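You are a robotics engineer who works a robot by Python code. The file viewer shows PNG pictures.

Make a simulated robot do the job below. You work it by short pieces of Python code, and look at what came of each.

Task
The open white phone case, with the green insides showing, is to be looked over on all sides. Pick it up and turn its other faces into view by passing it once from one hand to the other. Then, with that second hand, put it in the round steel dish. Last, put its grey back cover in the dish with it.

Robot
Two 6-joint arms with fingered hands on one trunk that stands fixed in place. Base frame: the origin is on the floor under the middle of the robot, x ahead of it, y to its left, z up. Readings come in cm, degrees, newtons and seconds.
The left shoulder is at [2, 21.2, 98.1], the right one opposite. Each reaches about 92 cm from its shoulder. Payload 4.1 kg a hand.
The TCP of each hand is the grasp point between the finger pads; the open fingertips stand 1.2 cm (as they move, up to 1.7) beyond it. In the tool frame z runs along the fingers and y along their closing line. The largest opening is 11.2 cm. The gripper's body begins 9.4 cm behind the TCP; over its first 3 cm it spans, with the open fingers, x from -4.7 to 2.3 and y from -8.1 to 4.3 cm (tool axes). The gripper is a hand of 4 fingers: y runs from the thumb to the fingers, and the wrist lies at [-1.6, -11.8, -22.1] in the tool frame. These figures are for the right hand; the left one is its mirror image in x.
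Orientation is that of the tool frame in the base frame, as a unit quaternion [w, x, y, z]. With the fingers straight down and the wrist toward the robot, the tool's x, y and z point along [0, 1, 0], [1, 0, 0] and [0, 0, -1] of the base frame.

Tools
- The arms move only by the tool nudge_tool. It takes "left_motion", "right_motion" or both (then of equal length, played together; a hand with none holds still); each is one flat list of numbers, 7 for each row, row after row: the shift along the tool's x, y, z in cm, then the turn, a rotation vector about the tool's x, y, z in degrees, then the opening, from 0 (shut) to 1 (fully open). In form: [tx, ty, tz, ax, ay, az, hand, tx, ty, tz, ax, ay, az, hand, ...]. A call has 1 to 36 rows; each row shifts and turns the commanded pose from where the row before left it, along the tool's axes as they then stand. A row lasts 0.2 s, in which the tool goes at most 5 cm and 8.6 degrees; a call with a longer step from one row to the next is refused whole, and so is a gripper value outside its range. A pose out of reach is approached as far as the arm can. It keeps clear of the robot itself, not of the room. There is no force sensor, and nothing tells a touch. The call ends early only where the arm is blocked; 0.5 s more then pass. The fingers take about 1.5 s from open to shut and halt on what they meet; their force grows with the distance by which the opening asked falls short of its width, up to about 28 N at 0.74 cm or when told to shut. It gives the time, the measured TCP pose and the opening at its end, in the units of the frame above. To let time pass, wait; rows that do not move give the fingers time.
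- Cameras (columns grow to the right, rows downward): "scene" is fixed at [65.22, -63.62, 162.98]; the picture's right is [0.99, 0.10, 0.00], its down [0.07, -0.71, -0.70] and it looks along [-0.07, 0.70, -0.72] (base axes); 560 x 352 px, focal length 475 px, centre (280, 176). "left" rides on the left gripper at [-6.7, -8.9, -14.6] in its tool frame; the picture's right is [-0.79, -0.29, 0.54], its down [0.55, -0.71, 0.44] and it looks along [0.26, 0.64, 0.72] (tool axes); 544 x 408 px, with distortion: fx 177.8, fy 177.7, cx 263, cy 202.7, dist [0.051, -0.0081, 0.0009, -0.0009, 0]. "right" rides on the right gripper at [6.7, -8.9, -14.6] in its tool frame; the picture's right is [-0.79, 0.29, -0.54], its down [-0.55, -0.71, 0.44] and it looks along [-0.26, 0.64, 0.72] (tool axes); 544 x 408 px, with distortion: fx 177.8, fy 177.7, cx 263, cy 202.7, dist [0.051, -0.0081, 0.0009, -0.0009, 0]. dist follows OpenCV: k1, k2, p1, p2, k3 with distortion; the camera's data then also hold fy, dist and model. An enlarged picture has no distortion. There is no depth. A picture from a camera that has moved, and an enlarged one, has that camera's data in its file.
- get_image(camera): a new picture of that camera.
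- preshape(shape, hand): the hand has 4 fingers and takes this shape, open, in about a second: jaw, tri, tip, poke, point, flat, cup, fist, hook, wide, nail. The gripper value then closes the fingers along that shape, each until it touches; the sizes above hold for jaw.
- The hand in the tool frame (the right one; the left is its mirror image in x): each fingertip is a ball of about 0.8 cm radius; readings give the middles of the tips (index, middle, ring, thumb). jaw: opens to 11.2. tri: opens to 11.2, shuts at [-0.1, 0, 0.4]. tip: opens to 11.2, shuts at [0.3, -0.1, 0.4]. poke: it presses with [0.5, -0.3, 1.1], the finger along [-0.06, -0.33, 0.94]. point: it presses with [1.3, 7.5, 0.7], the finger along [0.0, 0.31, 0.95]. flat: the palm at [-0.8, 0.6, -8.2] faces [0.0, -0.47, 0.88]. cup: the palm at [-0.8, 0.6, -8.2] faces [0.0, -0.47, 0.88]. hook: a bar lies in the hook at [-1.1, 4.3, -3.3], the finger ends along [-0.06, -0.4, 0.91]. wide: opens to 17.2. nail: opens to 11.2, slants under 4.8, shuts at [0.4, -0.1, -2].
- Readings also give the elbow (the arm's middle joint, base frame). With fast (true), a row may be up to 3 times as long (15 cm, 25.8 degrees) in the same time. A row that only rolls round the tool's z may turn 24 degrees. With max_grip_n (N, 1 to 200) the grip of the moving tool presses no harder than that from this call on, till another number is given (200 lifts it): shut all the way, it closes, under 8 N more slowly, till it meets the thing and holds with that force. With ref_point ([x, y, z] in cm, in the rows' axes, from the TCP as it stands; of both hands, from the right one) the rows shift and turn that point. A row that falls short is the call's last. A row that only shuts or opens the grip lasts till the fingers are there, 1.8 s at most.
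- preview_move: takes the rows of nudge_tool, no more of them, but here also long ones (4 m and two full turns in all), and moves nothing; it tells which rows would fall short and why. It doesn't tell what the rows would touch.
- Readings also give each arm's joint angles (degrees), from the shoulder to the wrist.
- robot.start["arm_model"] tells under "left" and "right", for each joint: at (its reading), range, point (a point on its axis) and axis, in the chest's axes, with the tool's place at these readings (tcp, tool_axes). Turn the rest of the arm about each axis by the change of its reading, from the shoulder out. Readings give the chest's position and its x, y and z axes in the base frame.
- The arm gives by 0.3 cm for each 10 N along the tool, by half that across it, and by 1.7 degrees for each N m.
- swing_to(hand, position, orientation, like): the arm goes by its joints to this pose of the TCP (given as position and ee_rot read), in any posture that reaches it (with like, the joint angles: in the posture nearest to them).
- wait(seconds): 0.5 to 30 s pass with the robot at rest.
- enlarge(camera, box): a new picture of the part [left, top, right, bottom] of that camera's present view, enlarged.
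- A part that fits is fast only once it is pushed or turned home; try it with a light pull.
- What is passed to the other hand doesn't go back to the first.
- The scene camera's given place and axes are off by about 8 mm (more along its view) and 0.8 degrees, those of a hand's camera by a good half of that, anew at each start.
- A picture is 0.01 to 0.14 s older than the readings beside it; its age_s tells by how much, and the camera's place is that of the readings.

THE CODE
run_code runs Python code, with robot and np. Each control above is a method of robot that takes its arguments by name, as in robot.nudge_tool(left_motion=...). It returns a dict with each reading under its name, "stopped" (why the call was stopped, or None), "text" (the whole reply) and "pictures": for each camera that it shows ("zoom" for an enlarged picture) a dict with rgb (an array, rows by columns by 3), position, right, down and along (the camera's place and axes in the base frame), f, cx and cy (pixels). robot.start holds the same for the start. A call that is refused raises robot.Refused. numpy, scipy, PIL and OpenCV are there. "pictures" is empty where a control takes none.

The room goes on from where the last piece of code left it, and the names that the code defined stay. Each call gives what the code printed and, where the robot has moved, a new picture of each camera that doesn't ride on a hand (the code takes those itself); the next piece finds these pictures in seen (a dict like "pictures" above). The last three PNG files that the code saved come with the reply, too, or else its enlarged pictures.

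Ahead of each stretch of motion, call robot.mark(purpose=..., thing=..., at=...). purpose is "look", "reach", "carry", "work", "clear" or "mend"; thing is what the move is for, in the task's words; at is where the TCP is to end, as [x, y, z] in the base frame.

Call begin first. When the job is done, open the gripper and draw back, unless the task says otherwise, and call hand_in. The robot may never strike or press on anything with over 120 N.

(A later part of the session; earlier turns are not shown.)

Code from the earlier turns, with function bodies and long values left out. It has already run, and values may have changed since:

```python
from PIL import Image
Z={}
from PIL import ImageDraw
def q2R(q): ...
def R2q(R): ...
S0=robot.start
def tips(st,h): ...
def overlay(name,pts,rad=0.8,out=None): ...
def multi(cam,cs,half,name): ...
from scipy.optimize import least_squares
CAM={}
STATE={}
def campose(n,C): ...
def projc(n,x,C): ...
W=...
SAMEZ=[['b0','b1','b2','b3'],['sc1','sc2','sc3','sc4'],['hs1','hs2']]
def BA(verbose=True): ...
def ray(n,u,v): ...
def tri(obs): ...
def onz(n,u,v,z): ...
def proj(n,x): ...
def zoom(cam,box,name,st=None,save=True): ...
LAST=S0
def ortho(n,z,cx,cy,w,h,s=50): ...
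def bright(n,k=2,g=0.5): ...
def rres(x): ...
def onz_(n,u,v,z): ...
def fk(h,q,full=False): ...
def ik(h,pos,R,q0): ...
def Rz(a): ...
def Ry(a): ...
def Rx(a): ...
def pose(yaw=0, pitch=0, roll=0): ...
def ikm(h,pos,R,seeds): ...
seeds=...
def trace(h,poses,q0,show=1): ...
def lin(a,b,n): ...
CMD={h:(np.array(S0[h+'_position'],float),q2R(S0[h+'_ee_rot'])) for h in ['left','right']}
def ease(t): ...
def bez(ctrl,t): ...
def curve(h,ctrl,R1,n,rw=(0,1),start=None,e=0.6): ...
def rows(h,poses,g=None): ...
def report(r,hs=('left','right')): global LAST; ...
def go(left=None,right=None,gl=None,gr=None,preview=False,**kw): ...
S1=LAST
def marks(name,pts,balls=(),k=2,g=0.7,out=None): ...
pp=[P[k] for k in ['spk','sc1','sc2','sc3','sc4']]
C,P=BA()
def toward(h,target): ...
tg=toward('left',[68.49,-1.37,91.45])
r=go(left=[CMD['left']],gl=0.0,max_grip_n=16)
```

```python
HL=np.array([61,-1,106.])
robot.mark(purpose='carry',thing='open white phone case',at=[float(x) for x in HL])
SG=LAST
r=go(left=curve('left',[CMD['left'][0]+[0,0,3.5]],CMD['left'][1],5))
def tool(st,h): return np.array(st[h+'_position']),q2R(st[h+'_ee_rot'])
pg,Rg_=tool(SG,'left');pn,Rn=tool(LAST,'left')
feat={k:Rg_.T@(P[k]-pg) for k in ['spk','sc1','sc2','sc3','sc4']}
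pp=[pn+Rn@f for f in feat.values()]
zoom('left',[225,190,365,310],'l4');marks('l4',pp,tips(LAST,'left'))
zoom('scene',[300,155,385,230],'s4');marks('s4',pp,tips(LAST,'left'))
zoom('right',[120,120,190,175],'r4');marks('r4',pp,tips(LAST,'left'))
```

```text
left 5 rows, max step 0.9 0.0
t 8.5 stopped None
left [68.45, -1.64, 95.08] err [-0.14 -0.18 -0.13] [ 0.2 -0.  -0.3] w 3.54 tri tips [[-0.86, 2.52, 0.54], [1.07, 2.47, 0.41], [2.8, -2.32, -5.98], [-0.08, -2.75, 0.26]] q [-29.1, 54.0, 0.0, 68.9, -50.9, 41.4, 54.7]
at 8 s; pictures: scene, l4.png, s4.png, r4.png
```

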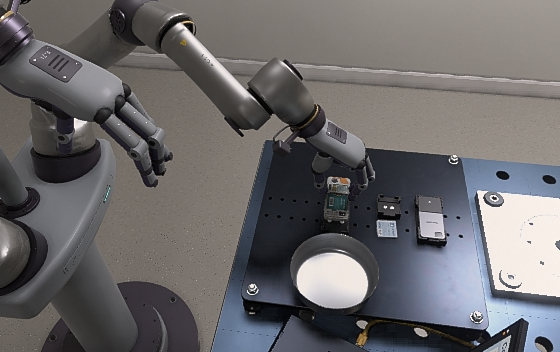

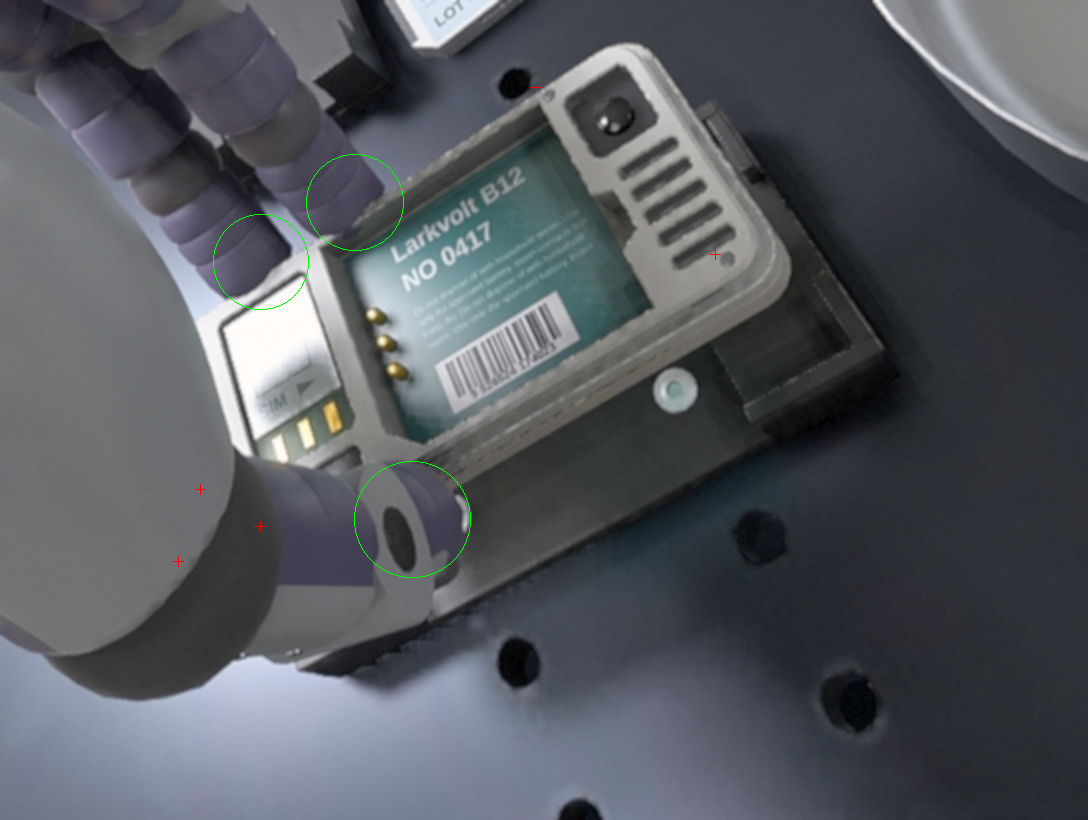

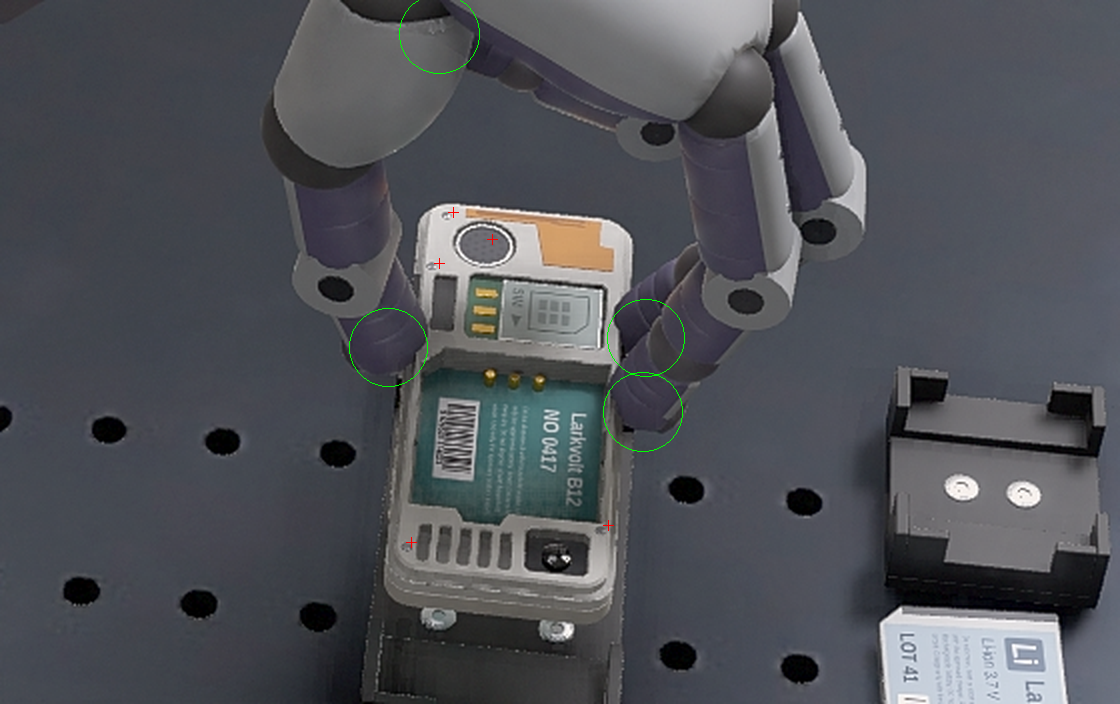

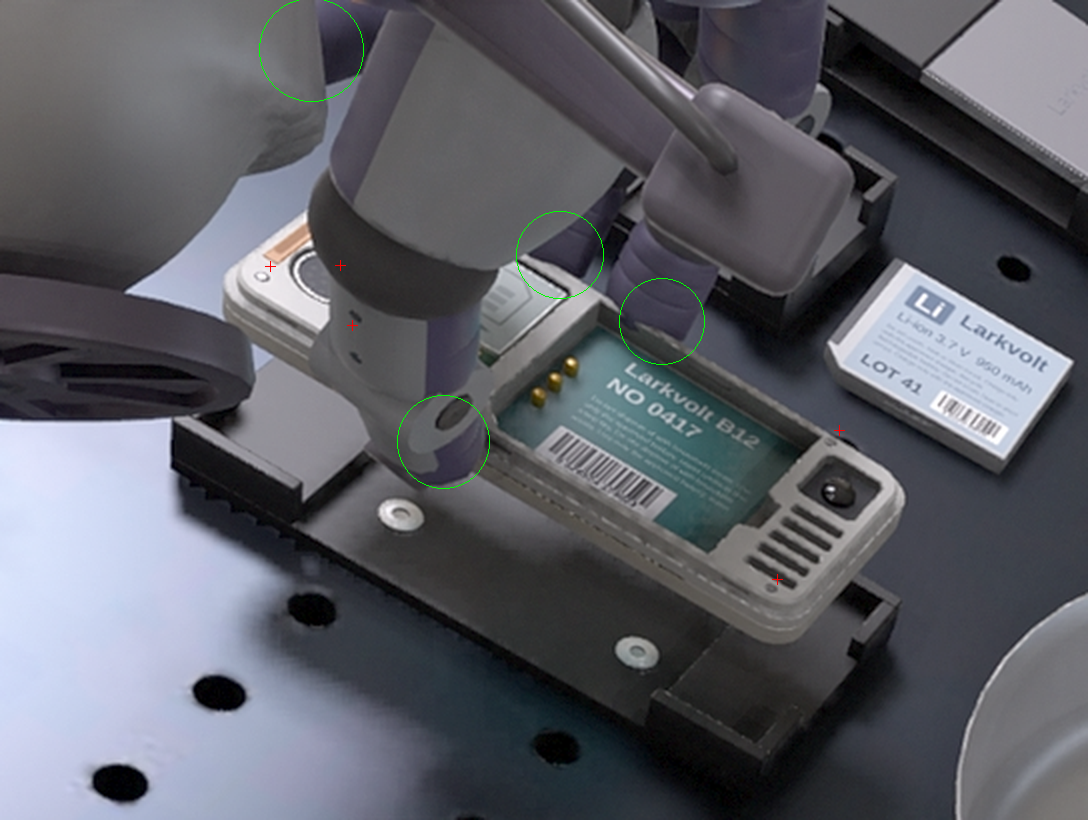

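```python
RL=pose(0,-15,-90);FL=np.diag([-1.,1,-1]);RR=RL@FL
HR=HL+RL@np.array([-4.25,-0.1,1.05]);preR=HR-RR[:,2]*6.5
print(HR,preR)
n=16
pl=curve('left',[CMD['left'][0]+[-1,0,8],HL],RL,n,rw=(0.05,1))
pr=curve('right',[preR+[-5,-11,4],preR],RR,n)
r=go(left=pl,right=pr,gr=np.linspace(1,0.62,n),preview=True)
r=go(left=pl+[pl[-1]]*3,right=pr+lin(pr[-1],(HR,RR),3),gr=0.62,preview=True)
```

```text
[ 62.00338836  -2.05       110.13106667] [ 62.00338836  -8.55       110.13106667]
left 16 rows, max step 1.08 7.2
right 16 rows, max step 2.58 6.76
every row is in reach
left fingertips at the last pose, as now bent (base frame): [[63.5, -1.5, 105.9], [63.0, -1.4, 104.0], [58.0, 5.0, 103.6], [58.2, -1.3, 106.5]]
right fingertips at the last pose, as now bent (base frame): [[68.4, -8.2, 109.7], [67.9, -8.2, 107.5], [67.3, -8.6, 105.3], [55.8, -8.4, 111.9]]
left 19 rows, max step 1.08 7.2
right 19 rows, max step 2.58 6.76
every row is in reach
left fingertips at the last pose, as now bent (base frame): [[63.5, -1.5, 105.9], [63.0, -1.4, 104.0], [58.0, 5.0, 103.6], [58.2, -1.3, 106.5]]
right fingertips at the last pose, as now bent (base frame): [[68.4, -1.7, 109.7], [67.9, -1.7, 107.5], [67.3, -2.1, 105.3], [55.8, -1.9, 111.9]]
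at 8 s; pictures: scene
```

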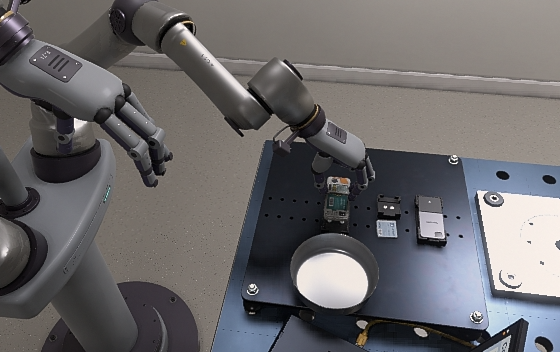

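```python
r=robot.preshape(shape='tri',hand='right');report(r,['right'])
r=go(left=pl,right=pr,gr=np.linspace(1,0.62,n))
pn,Rn=tool(LAST,'left');pp=[pn+Rn@f for f in feat.values()]
for c in ['left','right']:
    Image.fromarray(robot.get_image(camera=c)['pictures'][c]['rgb']).save(c+'.png')
Z['scene']=r['pictures'].get('scene',S0['pictures']['scene']);CAM['scene']='scene'
u,v=proj('scene',HR);print(u,v)
zoom('scene',[u-55,v-35,u+55,v+50],'s5');marks('s5',pp,list(tips(LAST,'left'))+list(tips(LAST,'right')))
```

```text
t 9.4 stopped None
right [39.58, -24.2, 123.55] err [-0.01  0.    0.  ] [0. 0. 0.] w 11.15 tri tips [[1.24, 6.3, 0.47], [-1.13, 6.36, 0.35], [-2.8, -1.79, -3.67], [-0.01, -6.4, 0.2]] q [-36.7, -4.7, 0.0, 92.8, -40.3, 75.1, 40.7]
left 16 rows, max step 1.08 7.2
right 16 rows, max step 2.58 6.76
t 13.1 stopped None
left [60.81, -0.88, 105.62] err [-0.19  0.12 -0.38] [0.  0.3 0. ] w 3.54 tri tips [[-0.85, 2.45, 0.4], [1.07, 2.47, 0.41], [2.82, -2.4, -6.21], [-0.08, -2.75, 0.26]] q [-3.6, 38.1, 0.0, 87.4, 91.6, 41.2, -26.7]
right [61.96, -8.66, 110.17] err [-0.04 -0.11  0.04] [ 0.1 -0.  -0.2] w 6.85 tri tips [[1.05, 4.22, 0.54], [-1.12, 4.22, 0.38], [-2.72, -2.13, -4.54], [-0.04, -4.29, 0.33]] q [3.4, 33.1, 0.0, 79.8, 76.6, 48.6, -10.4]
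307.2768580331565 131.58154211622775
at 13 s; pictures: scene, left.png, right.png, s5.png
```

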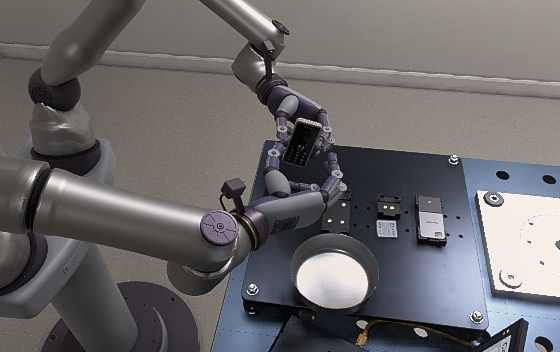

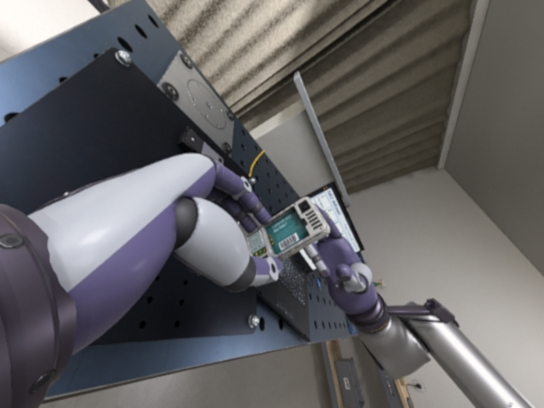

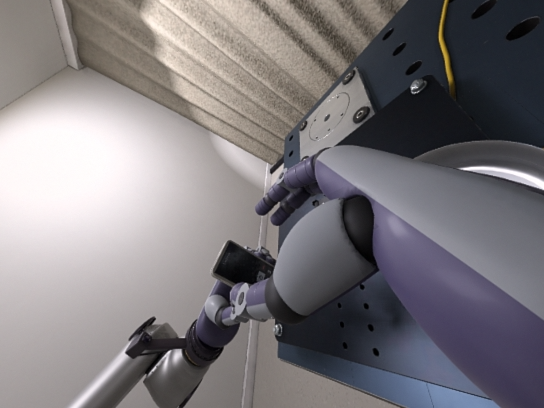

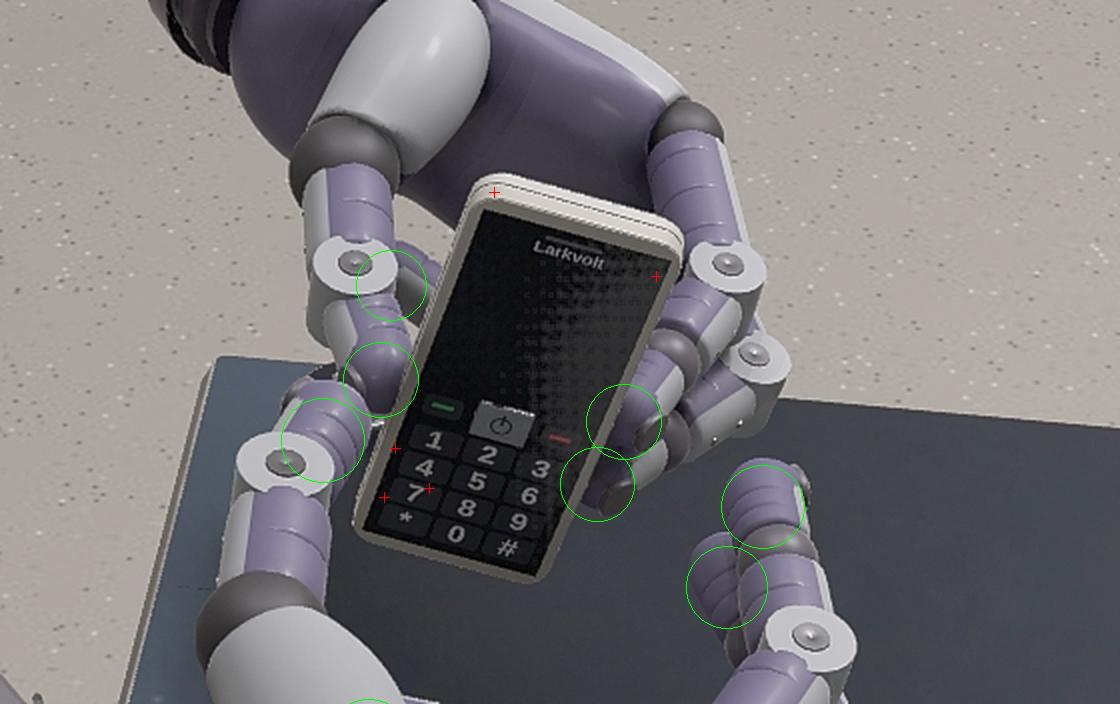

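```python
zoom('left',[245,180,345,270],'l5');marks('l5',pp,tips(LAST,'left'))
zoom('right',[200,225,285,305],'r5');marks('r5',pp,tips(LAST,'left'))
```

```text
at 13 s; pictures: l5.png, r5.png
```

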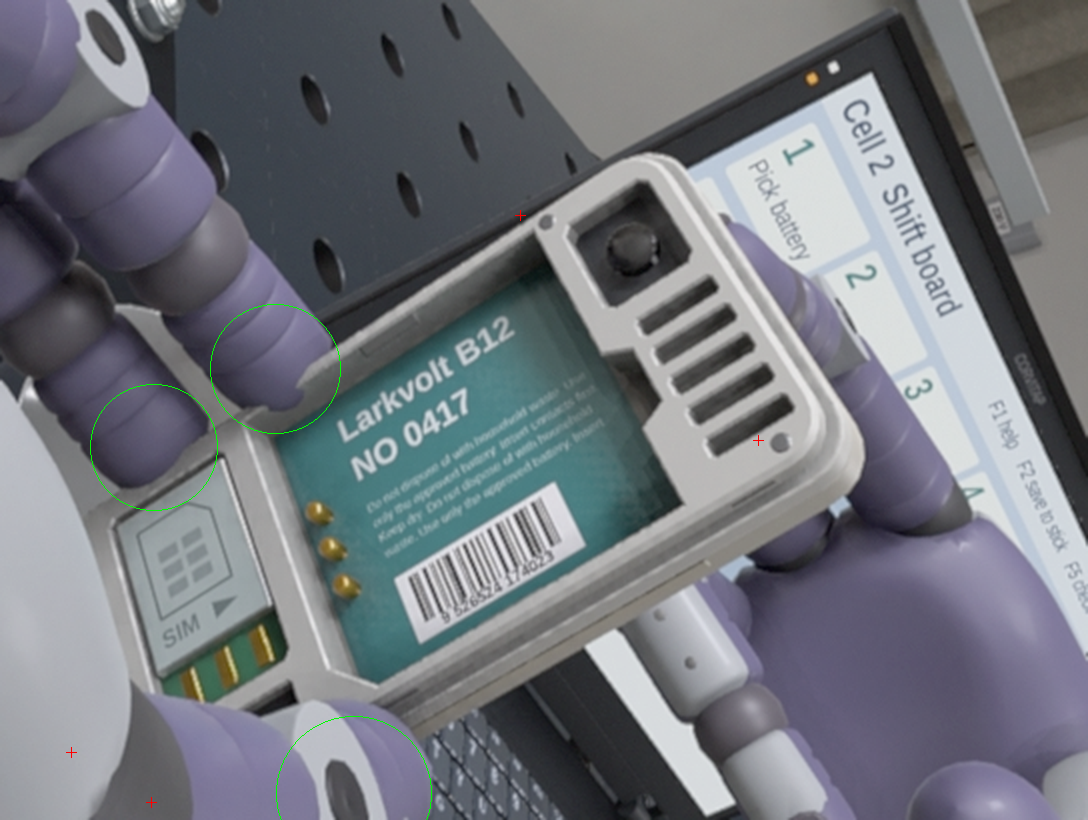

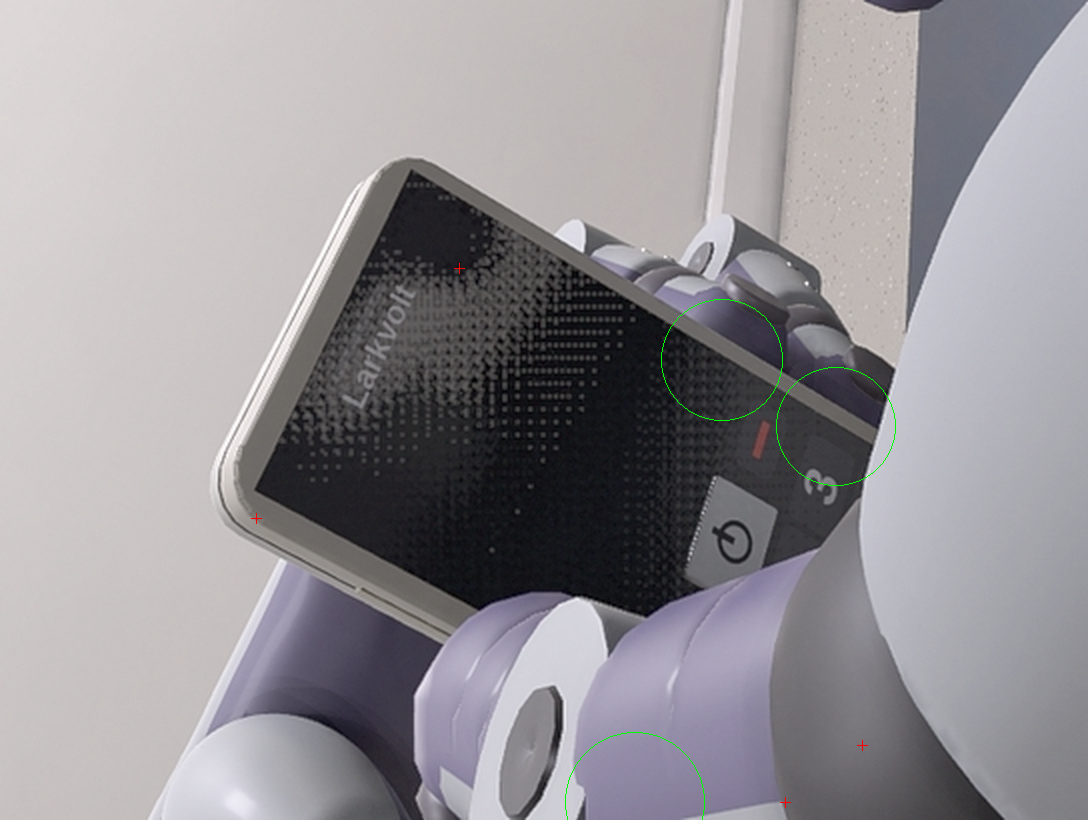

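```python
pn,Rn=tool(LAST,'left')
F={}
for k,o in {'TL':[('s5',242,104.5),('r5',127.5,245)],'TR':[('s5',328.5,126.5),('r5',205.5,85)],'pw':[('s5',251,212.5),('r5',366.5,270)],'red':[('s5',279.5,219.5),('r5',381,220)]}.items():
    x,e=tri(o);F[k]=x;print(k,x,e,(Rn.T@(x-pn)).round(2))
for n,obs in [('l3',[(546,93),(725,260),(373,313),(394,368)]),('l4',[(547,95),(727,259),(375,316),(397,371)]),('l5',[(546,222),(781,442),(319,513),(346,586)])]:
    p=Z[n];print(n,[(round((u/2-p['cx'])/p['f']*20,2),round((v/2-p['cy'])/p['f']*20,2)) for u,v in obs])
print({k:v.round(2) for k,v in feat.items()})
```

```text
TL [ 60.42  -1.98 111.92] [0.08, 0.08] [-5.97 -2.04  1.1 ]
TR [ 64.07  -2.33 111.13] [0.28, 0.28] [-6.17  1.69  1.45]
pw [ 60.92  -1.98 105.98] [0.14, 0.14] [-0.38  0.01  1.1 ]
red [ 62.15  -2.06 105.73] [0.16, 0.16] [-0.46  1.26  1.18]
l3 [(3.56, 0.08), (6.46, 2.79), (0.76, 3.65), (1.1, 4.54)]
l4 [(3.58, 0.12), (6.49, 2.77), (0.79, 3.7), (1.15, 4.59)]
l5 [(3.58, 0.17), (6.47, 2.88), (0.8, 3.75), (1.13, 4.65)]
{'spk': array([ 2.95, -0.86, -0.08]), 'sc1': array([ 3.58, -1.71, -0.11]), 'sc2': array([ 2.08, -1.88, -0.11]), 'sc3': array([-5.51, -1.84, -0.14]), 'sc4': array([-4.51,  1.96, -0.14])}
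at 13 s; pictures: none, as the robot has not moved
```

```python
tR=pn+Rn@np.array([-4.25,-0.08,1.08]);print(tR)
robot.mark(purpose='reach',thing='open white phone case (pass to the right hand)',at=[float(x) for x in tR])
r=go(right=curve('right',[toward('right',tR)],RR,6),gr=[0.62,0.62,0.61,0.60,0.58,0.57])
zoom('scene',[262,100,352,185],'s6');marks('s6',[],list(tips(LAST,'left'))+list(tips(LAST,'right')))
zoom('left',[245,170,365,280],'l6');marks('l6',[],list(tips(LAST,'left'))+list(tips(LAST,'right')))
zoom('right',[200,190,300,310],'r6');marks('r6',[],list(tips(LAST,'left'))+list(tips(LAST,'right')))
pn,Rn=tool(LAST,'left');print(((tips(LAST,'right')-pn)@Rn).round(2))
```

```text
[ 61.85341413  -1.96       109.74070224]
right 6 rows, max step 1.42 0.0
t 14.8 stopped None
right [61.95, -1.98, 109.85] err [ 0.05 -0.13  0.15] [ 0.  -0.1 -0.2] w 6.31 tri tips [[1.02, 4.02, 0.57], [-1.06, 4.04, 0.4], [-2.72, -2.13, -4.54], [-0.04, -3.93, 0.31]] q [-3.1, 34.8, 0.0, 82.5, 82.4, 42.0, -14.8]
[[-5.43  4.    0.48]
 [-3.35  4.04  0.65]
 [-1.63 -2.12  5.58]
 [-4.3  -3.94  0.74]]
at 15 s; pictures: scene, s6.png, l6.png, r6.png
```

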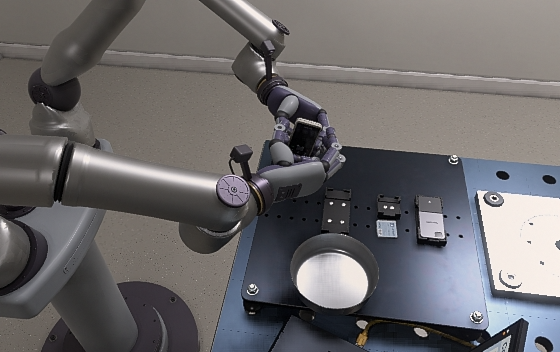

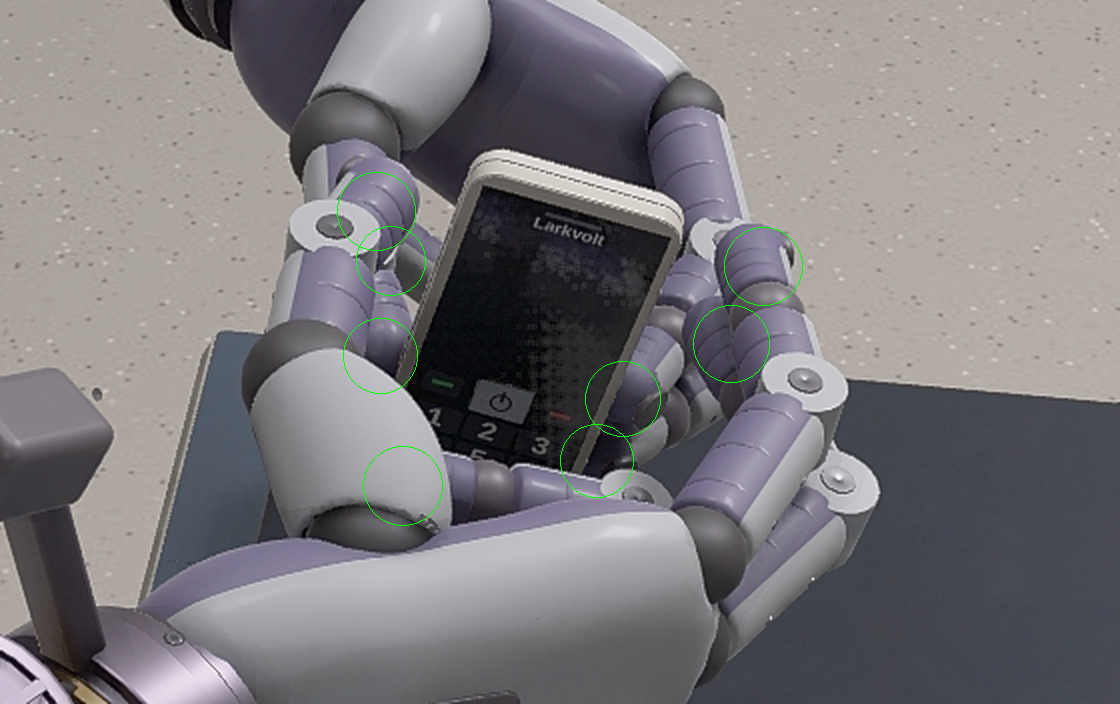

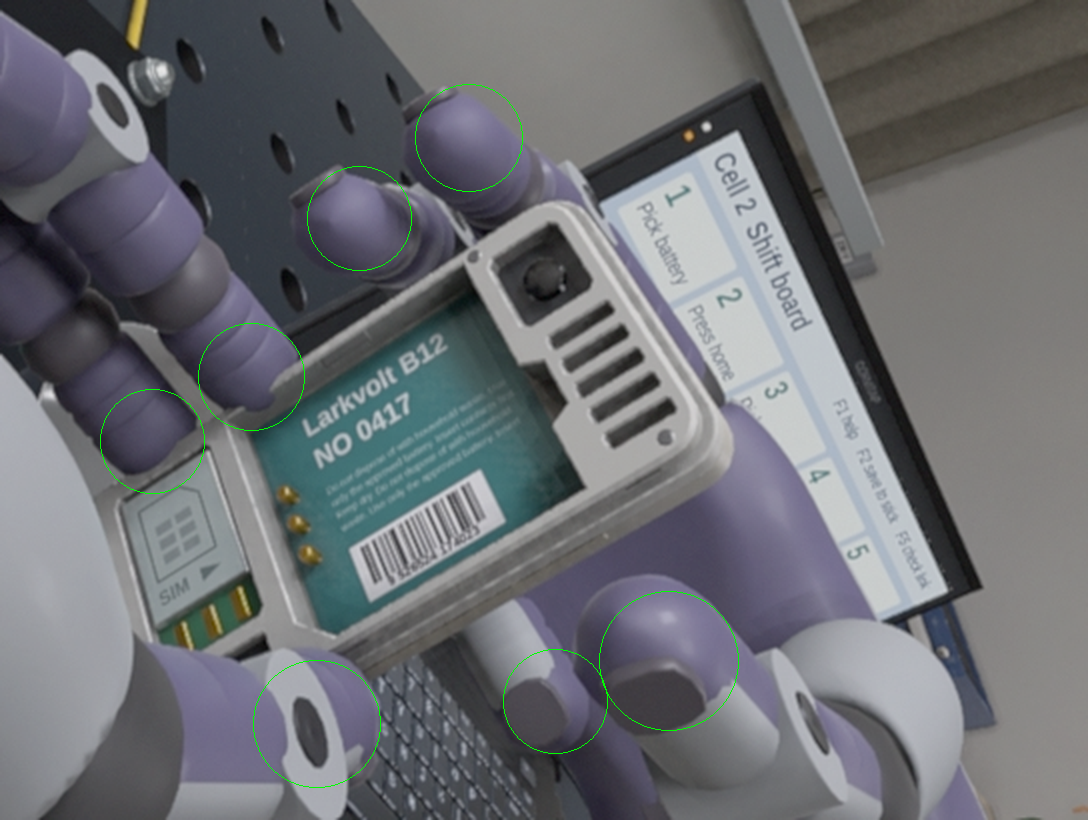

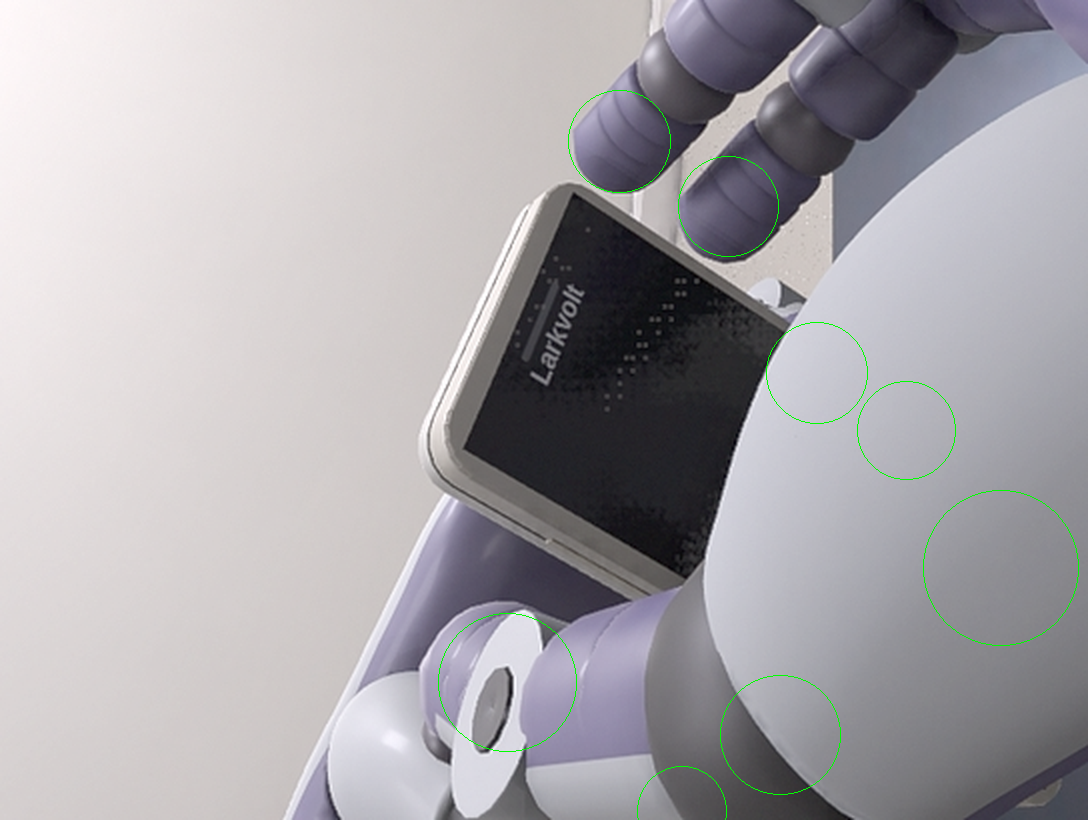

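```python
r=go(right=[CMD['right']],gr=0.0,max_grip_n=16)
report(r,['left'])
zoom('scene',[262,100,352,185],'s7');marks('s7',[],list(tips(LAST,'left'))+list(tips(LAST,'right')))
zoom('left',[245,170,365,280],'l7');marks('l7',[],list(tips(LAST,'left'))+list(tips(LAST,'right')))
zoom('right',[200,190,300,310],'r7');marks('r7',[],list(tips(LAST,'right')))
pn,Rn=tool(LAST,'left');print(((tips(LAST,'right')-pn)@Rn).round(2))
```

```text
right 1 rows, max step 0.0 0.0
t 16.5 stopped None
right [61.88, -1.84, 109.84] err [-0.02  0.01  0.14] [ 0.1 -0.  -0.4] w 3.77 tri tips [[0.75, 2.61, 0.4], [-1.14, 2.62, 0.38], [-2.71, -2.3, -5.18], [0.1, -2.78, 0.24]] q [-3.2, 34.8, 0.0, 82.5, 82.5, 41.8, -14.8]
t 16.5 stopped None
left [60.79, -0.93, 105.62] err [-0.21  0.07 -0.38] [0.  0.3 0. ] w 3.5 tri tips [[-0.85, 2.45, 0.4], [1.07, 2.47, 0.41], [2.78, -2.42, -6.23], [-0.08, -2.75, 0.26]] q [-3.7, 38.1, 0.0, 87.4, 91.6, 41.1, -26.8]
[[-5.12  2.55  0.53]
 [-3.23  2.57  0.54]
 [-1.62 -2.38  6.06]
 [-4.44 -2.84  0.65]]
at 16 s; pictures: scene, s7.png, l7.png, r7.png
```

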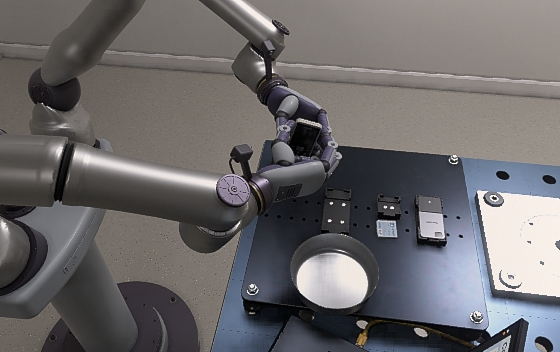

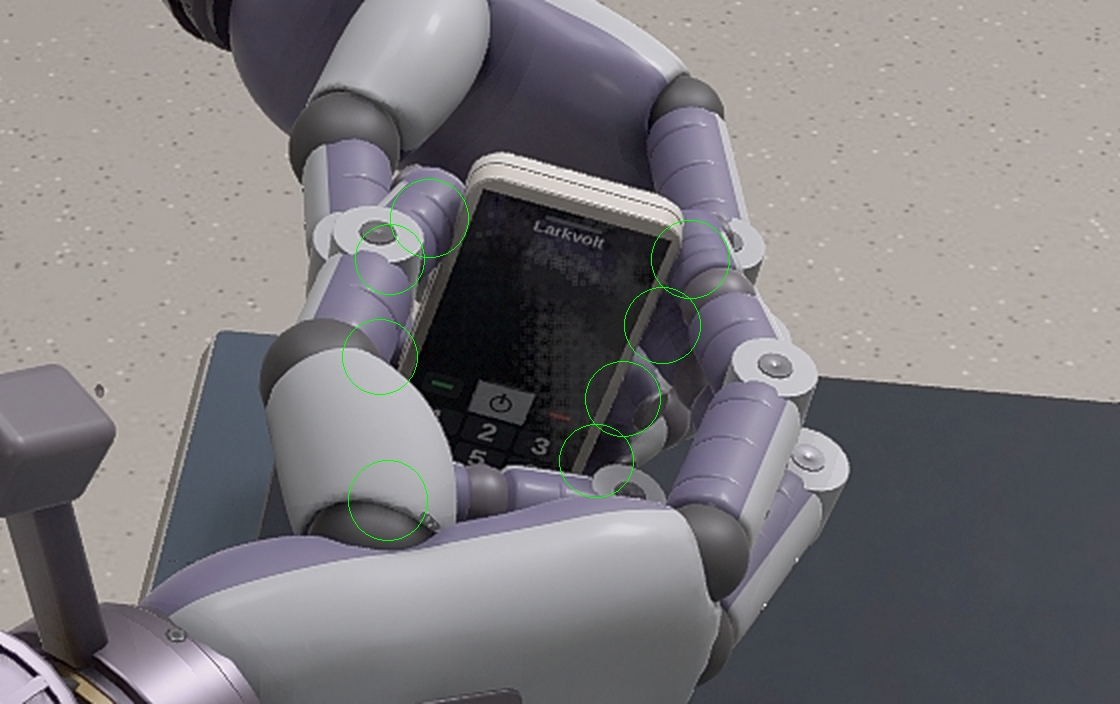

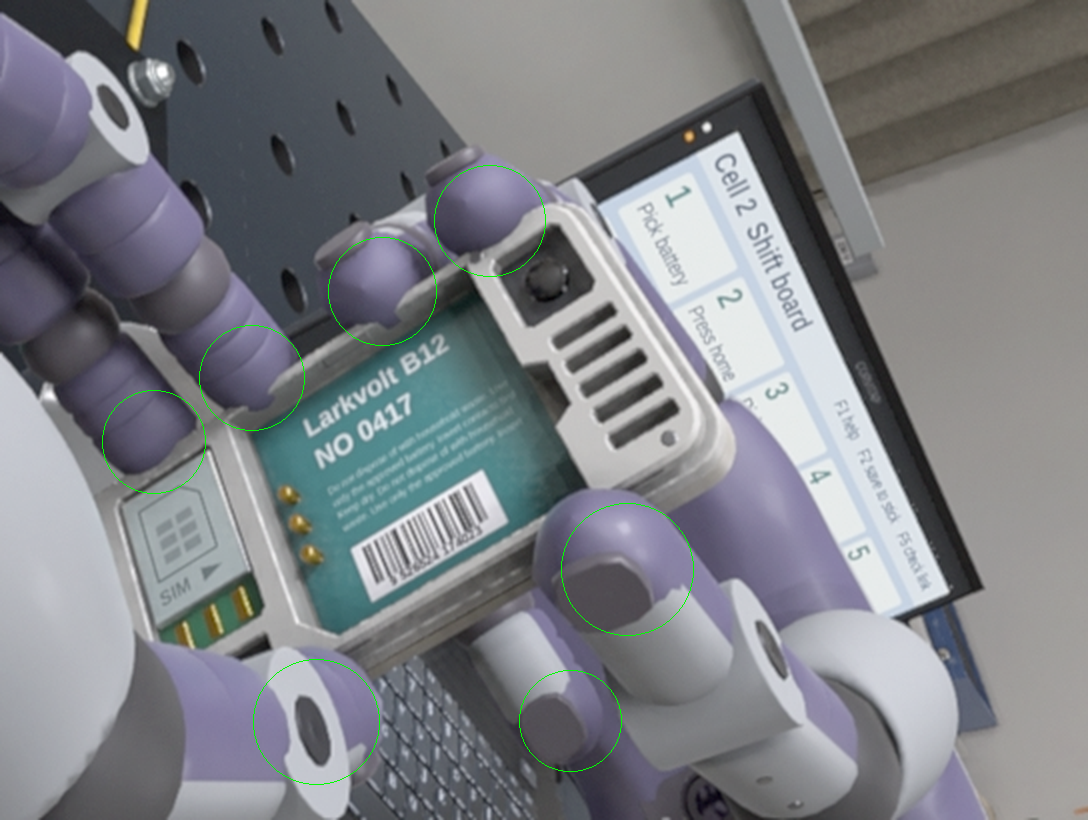

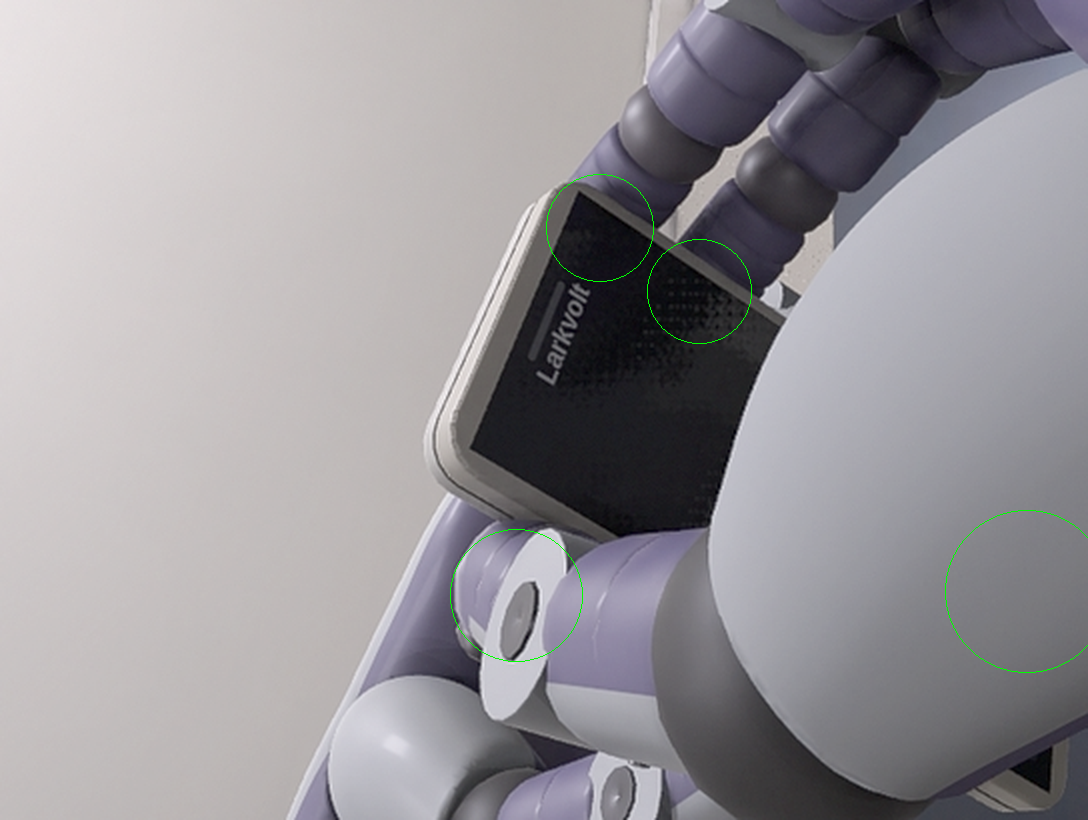

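```python
parkL=np.array([55,15,109.])
robot.mark(purpose='clear',thing='open white phone case (left hand lets go)',at=[float(x) for x in parkL])
r=go(left=[CMD['left']],gl=0.6)
r=go(left=curve('left',[CMD['left'][0]+[0,9,0],parkL],RL,8),gl=np.linspace(0.62,0.9,8))
report(r,['right'])
zoom('scene',[262,100,352,185],'s8');marks('s8',[],list(tips(LAST,'right')))
zoom('right',[200,190,300,310],'r8');marks('r8',[],list(tips(LAST,'right')))
Image.fromarray(robot.get_image(camera='left')['pictures']['left']['rgb']).save('left.png')
```

```text
left 1 rows, max step 0.0 0.0
t 18.2 stopped None
left [60.81, -0.93, 105.63] err [-0.19  0.07 -0.37] [-0.1  0.3 -0. ] w 6.79 tri tips [[-1.03, 4.1, 0.48], [1.09, 4.13, 0.38], [2.69, -2.27, -4.66], [-0.01, -4.28, 0.43]] q [-3.7, 38.2, 0.0, 87.3, 91.5, 41.2, -26.5]
left 8 rows, max step 2.8 0.0
t 20.2 stopped None
left [54.88, 15.0, 108.8] err [-0.12  0.   -0.2 ] [-0.1  0.3  0.1] w 10.21 tri tips [[-1.12, 5.79, 0.45], [1.06, 5.78, 0.54], [2.71, -2.22, -4.43], [0.07, -5.86, 0.37]] q [12.9, 24.6, 0.0, 93.4, 77.4, 55.8, -18.6]
t 20.2 stopped None
right [61.85, -1.85, 109.84] err [-0.05  0.    0.14] [ 0.  -0.  -0.1] w 3.72 tri tips [[0.75, 2.61, 0.4], [-1.14, 2.62, 0.38], [-2.7, -2.42, -6.22], [-0.02, -2.77, 0.26]] q [-3.2, 34.8, 0.0, 82.4, 82.5, 41.9, -14.8]
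at 20 s; pictures: scene, s8.png, r8.png, left.png
```

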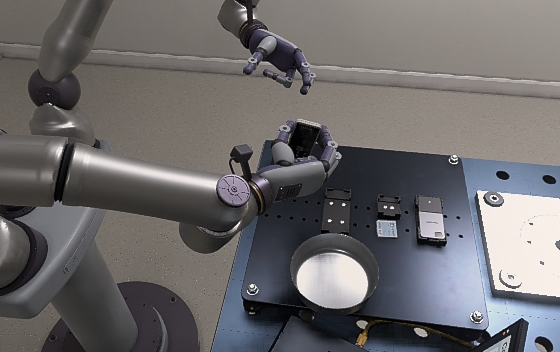

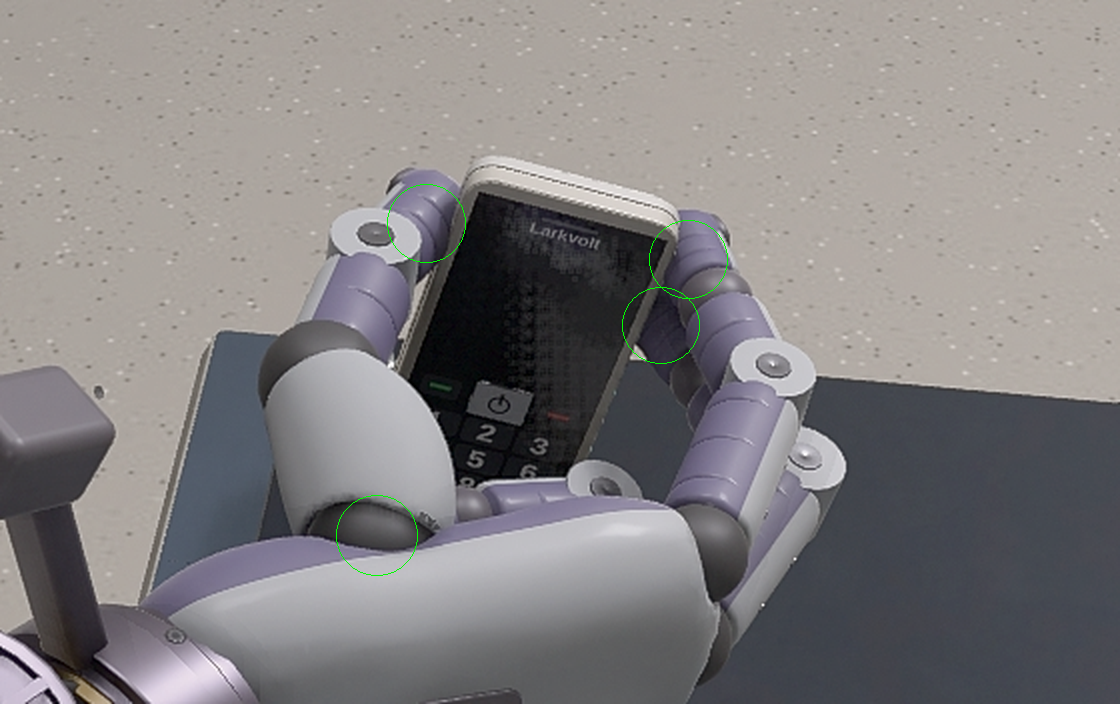

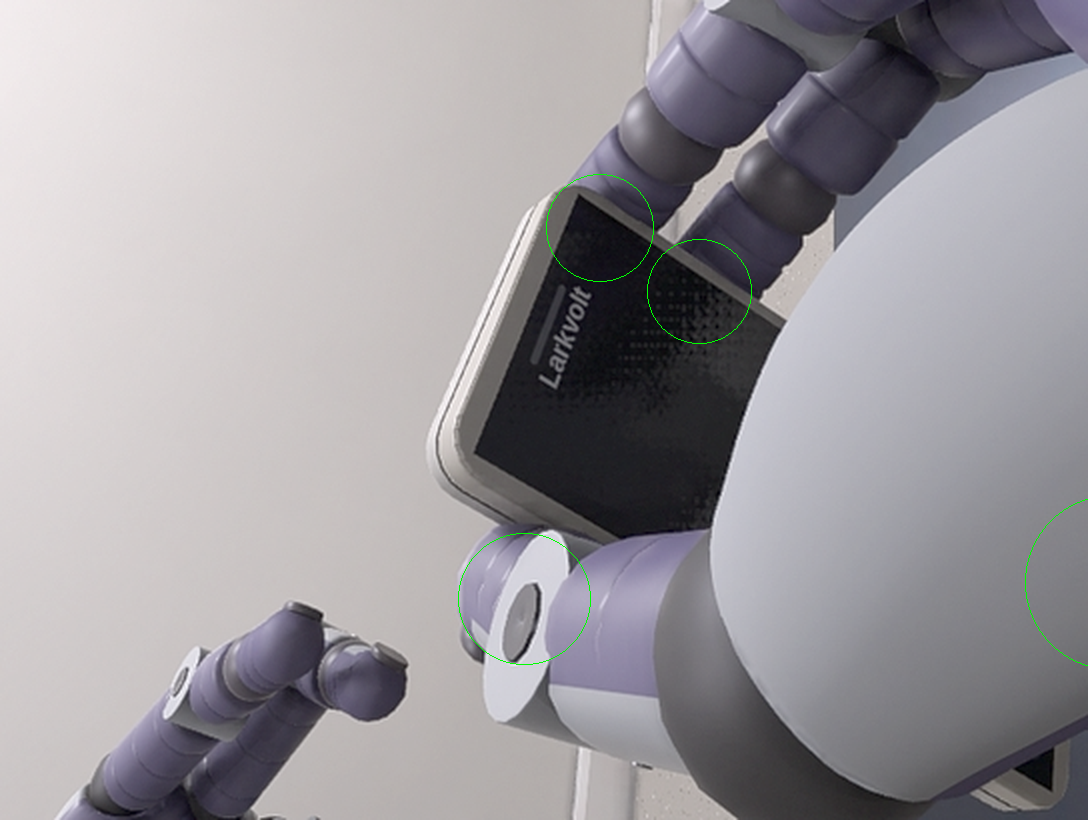

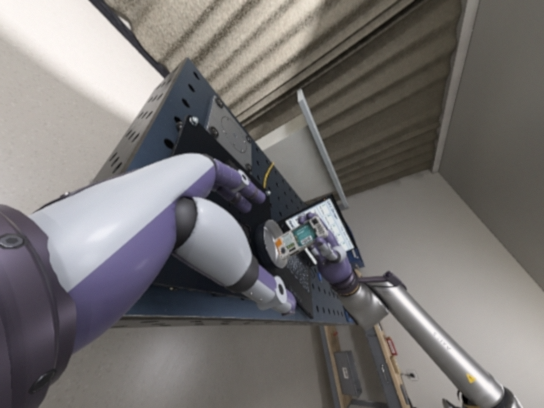

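```python
s=least_squares(rres,[70,-17,94,8]);print('dish',s.x.round(2));DISH=s.x.copy()
print('flat floor radius',[round(float(np.hypot(*(onz('s_dish',u,v,89.9)[:2]-DISH[:2]))),2) for u,v in [(139,205),(402,215),(265,103),(170,135),(365,140)]])
def onplane_tool(n,u,v,h,x):
    p,R=tool(STATE[n],h);o,d=ray(n,u/2,v/2);o=R.T@(o-p);d=R.T@d;return (o+d*(x-o[0])/d[0]).round(2)
print('left hand, closed on case (s4)')
for k,u,v,x in [('thumb IP',335,288,-1.1),('thumb MP',312,150,0),('index PIP',745,300,-1.9),('index DIP',675,352,-0.9),('index MCP',745,85,-0.9),('middle PIP',818,230,0.2),('ring PIP',657,132,2.0),('ring DIP',518,75,2.8)]:
    print(k,onplane_tool('s4',u,v,'left',x))
print('open 6.7 (s2)')
for k,u,v,x in [('thumb IP',314,200,-1.1),('thumb MP',320,58,0),('index PIP',773,214,-2.0),('middle PIP',843,140,0.2),('ring PIP',670,62,2.0),('ring DIP',535,20,2.8)]:
    print(k,onplane_tool('s2_case',u,v,'left',x))
print('right s8')
for k,u,v,x in [('thumb IP',375,233,1.1),('thumb MP',310,368,0),('index PIP',773,364,1.9),('index DIP',722,290,0.85),('index MCP',710,540,0.9),('middle PIP',806,456,-0.2),('ring PIP',603,486,-2.0)]:
    print(k,onplane_tool('s8',u,v,'right',x))
zoom('scene',[160,130,350,280],'s_arm')
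p,R,pts=fk('right',LAST['right_joint angles'],True);print(p,LAST['right_position']);print(np.round(pts,1))
marks('s_arm',pts[3:]+[pts[5]+(pts[6]-pts[5])*0],[])
```

```text
dish [ 68.23 -18.08  93.81   7.42]
flat floor radius [6.28, 6.12, 6.0, 6.25, 6.14]
left hand, closed on case (s4)
thumb IP [-1.1  -3.87 -2.45]
thumb MP [ 0.   -4.56 -5.17]
index PIP [-1.9   4.07 -4.18]
index DIP [-0.9   2.96 -1.4 ]
index MCP [-0.9   3.5  -8.96]
middle PIP [ 0.2   5.43 -4.16]
ring PIP [ 2.    2.15 -4.63]
ring DIP [ 2.8  -0.69 -5.05]
open 6.7 (s2)
thumb IP [-1.1  -4.64 -2.3 ]
thumb MP [ 0.   -4.77 -5.46]
index PIP [-2.    4.82 -4.3 ]
middle PIP [ 0.2   6.19 -4.44]
ring PIP [ 2.    2.53 -4.42]
ring DIP [ 2.8  -0.39 -4.48]
right s8
thumb IP [ 1.1  -3.94 -1.79]
thumb MP [ 0.   -4.64 -4.92]
index PIP [ 1.9   4.17 -3.42]
index DIP [ 0.85  3.33 -0.38]
index MCP [ 0.9  3.4 -7.7]
middle PIP [-0.2   5.59 -3.44]
ring PIP [-2.    1.91 -3.89]
[ 61.85394403  -1.88493767 109.80738459] [61.85, -1.85, 109.84]
[[  1.9 -15.6  82.9]
 [  1.9 -21.1  98. ]
 [  8.3 -24.  106.8]
 [ 26.1 -29.7 125.3]
 [ 35.8 -28.8 124.6]
 [ 49.9 -24.  111.2]
 [ 54.  -18.4 110.2]]
at 20 s; pictures: s_arm.png
```

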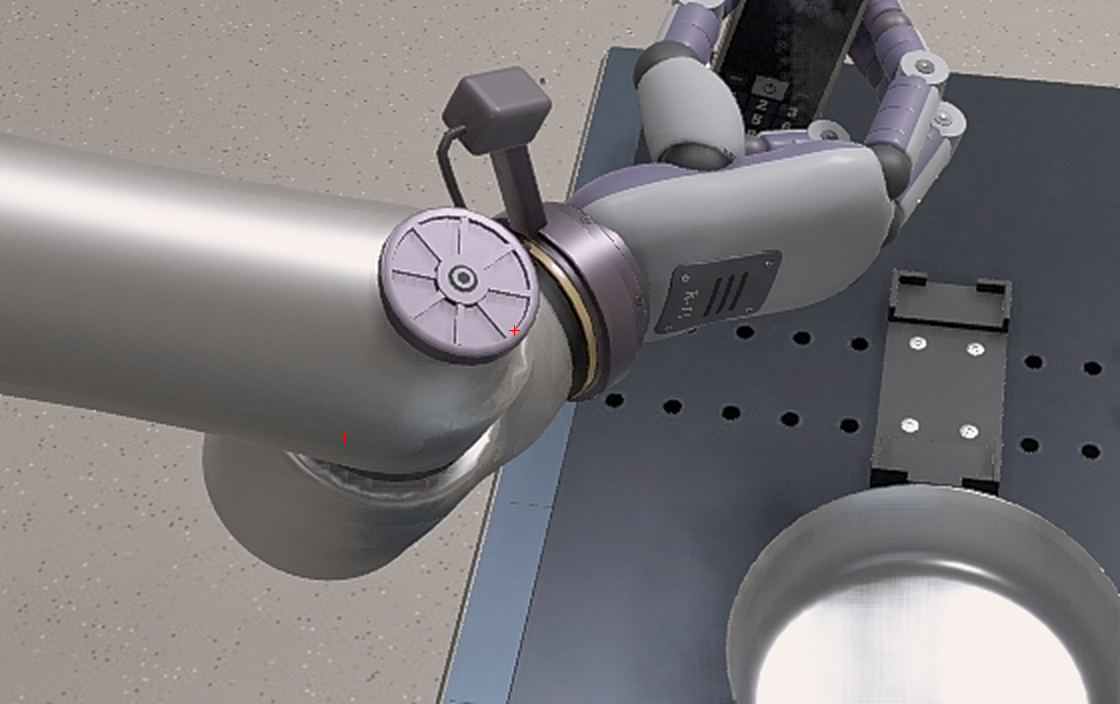

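```python
RP=pose(40)
placeR=np.array([DISH[0],DISH[1],91.15])+RP[:,0]*2.75-RP[:,1]*1.2
hov=placeR+[0,0,5.0]
print(placeR)
n=18
pr=curve('right',[np.array([63,-10,110.]),hov+[0,0,8],hov],RP,n,rw=(0,0.88))
cc=np.array([[x,y,z] for x in (1.95,-8.25) for y in (-2.25,2.25) for z in (-.2,.95)])
print([round(float((p+cc@R.T)[:,2].min()),1) for p,R in pr])
q=trace('right',pr+[(placeR,RP)],LAST['right_joint angles'],2)
r=go(right=pr+[(hov*0.5+placeR*0.5,RP),(placeR,RP)],preview=True)
print(ikm('right',np.array([69.3,-17,92.5]),pose(-62,14,35),[q]+seeds))
```

```text
[ 65.5382833  -16.74678203  91.15      ]
[101.1, 101.1, 101.1, 101.0, 101.0, 100.9, 100.7, 100.4, 100.1, 99.7, 99.2, 98.8, 98.3, 97.8, 97.3, 96.7, 95.9, 95.2]
0 [ 62.   -2.5 109.7] [ -3  35   0  80  76  43 -12] 0.0 6
2 [ 62.3  -4.5 109.6] [-3 35  0 73 62 46 -8] 0.0 7
4 [ 62.8  -7.1 109. ] [-3 37  0 64 49 52 -6] 0.0 7
6 [ 63.4  -9.8 107.9] [-4 39  0 55 37 59 -9] 0.0 6
8 [ 64.1 -12.4 106. ] [ -5  42   0  49  27  63 -15] 0.0 5
10 [ 64.7 -14.4 103.7] [ -6  43   0  48  18  63 -22] 0.0 4
12 [ 65.2 -15.8 101.2] [ -8  43   0  53  10  58 -30] 0.0 4
14 [ 65.4 -16.5  98.7] [ -9  42   0  60   3  51 -34] 0.0 4
16 [ 65.5 -16.7  96.8] [-10  41   0  65   1  46 -36] 0.0 1
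18 [ 65.5 -16.7  91.2] [ -8  44   0  71   3  38 -39] 0.0 7
right 20 rows, max step 2.5 7.73
every row is in reach
right fingertips at the last pose, as now bent (base frame): [[67.0, -14.5, 90.8], [68.2, -16.0, 90.8], [65.4, -20.4, 97.4], [63.3, -18.6, 90.9]]
(array([-16.79284967,  45.66371034,   0.        ,  82.95003834,
        82.3503845 , -51.35350673, -32.9713074 ]), np.float64(1.5358149454423434e-14))
at 20 s; pictures: scene
```

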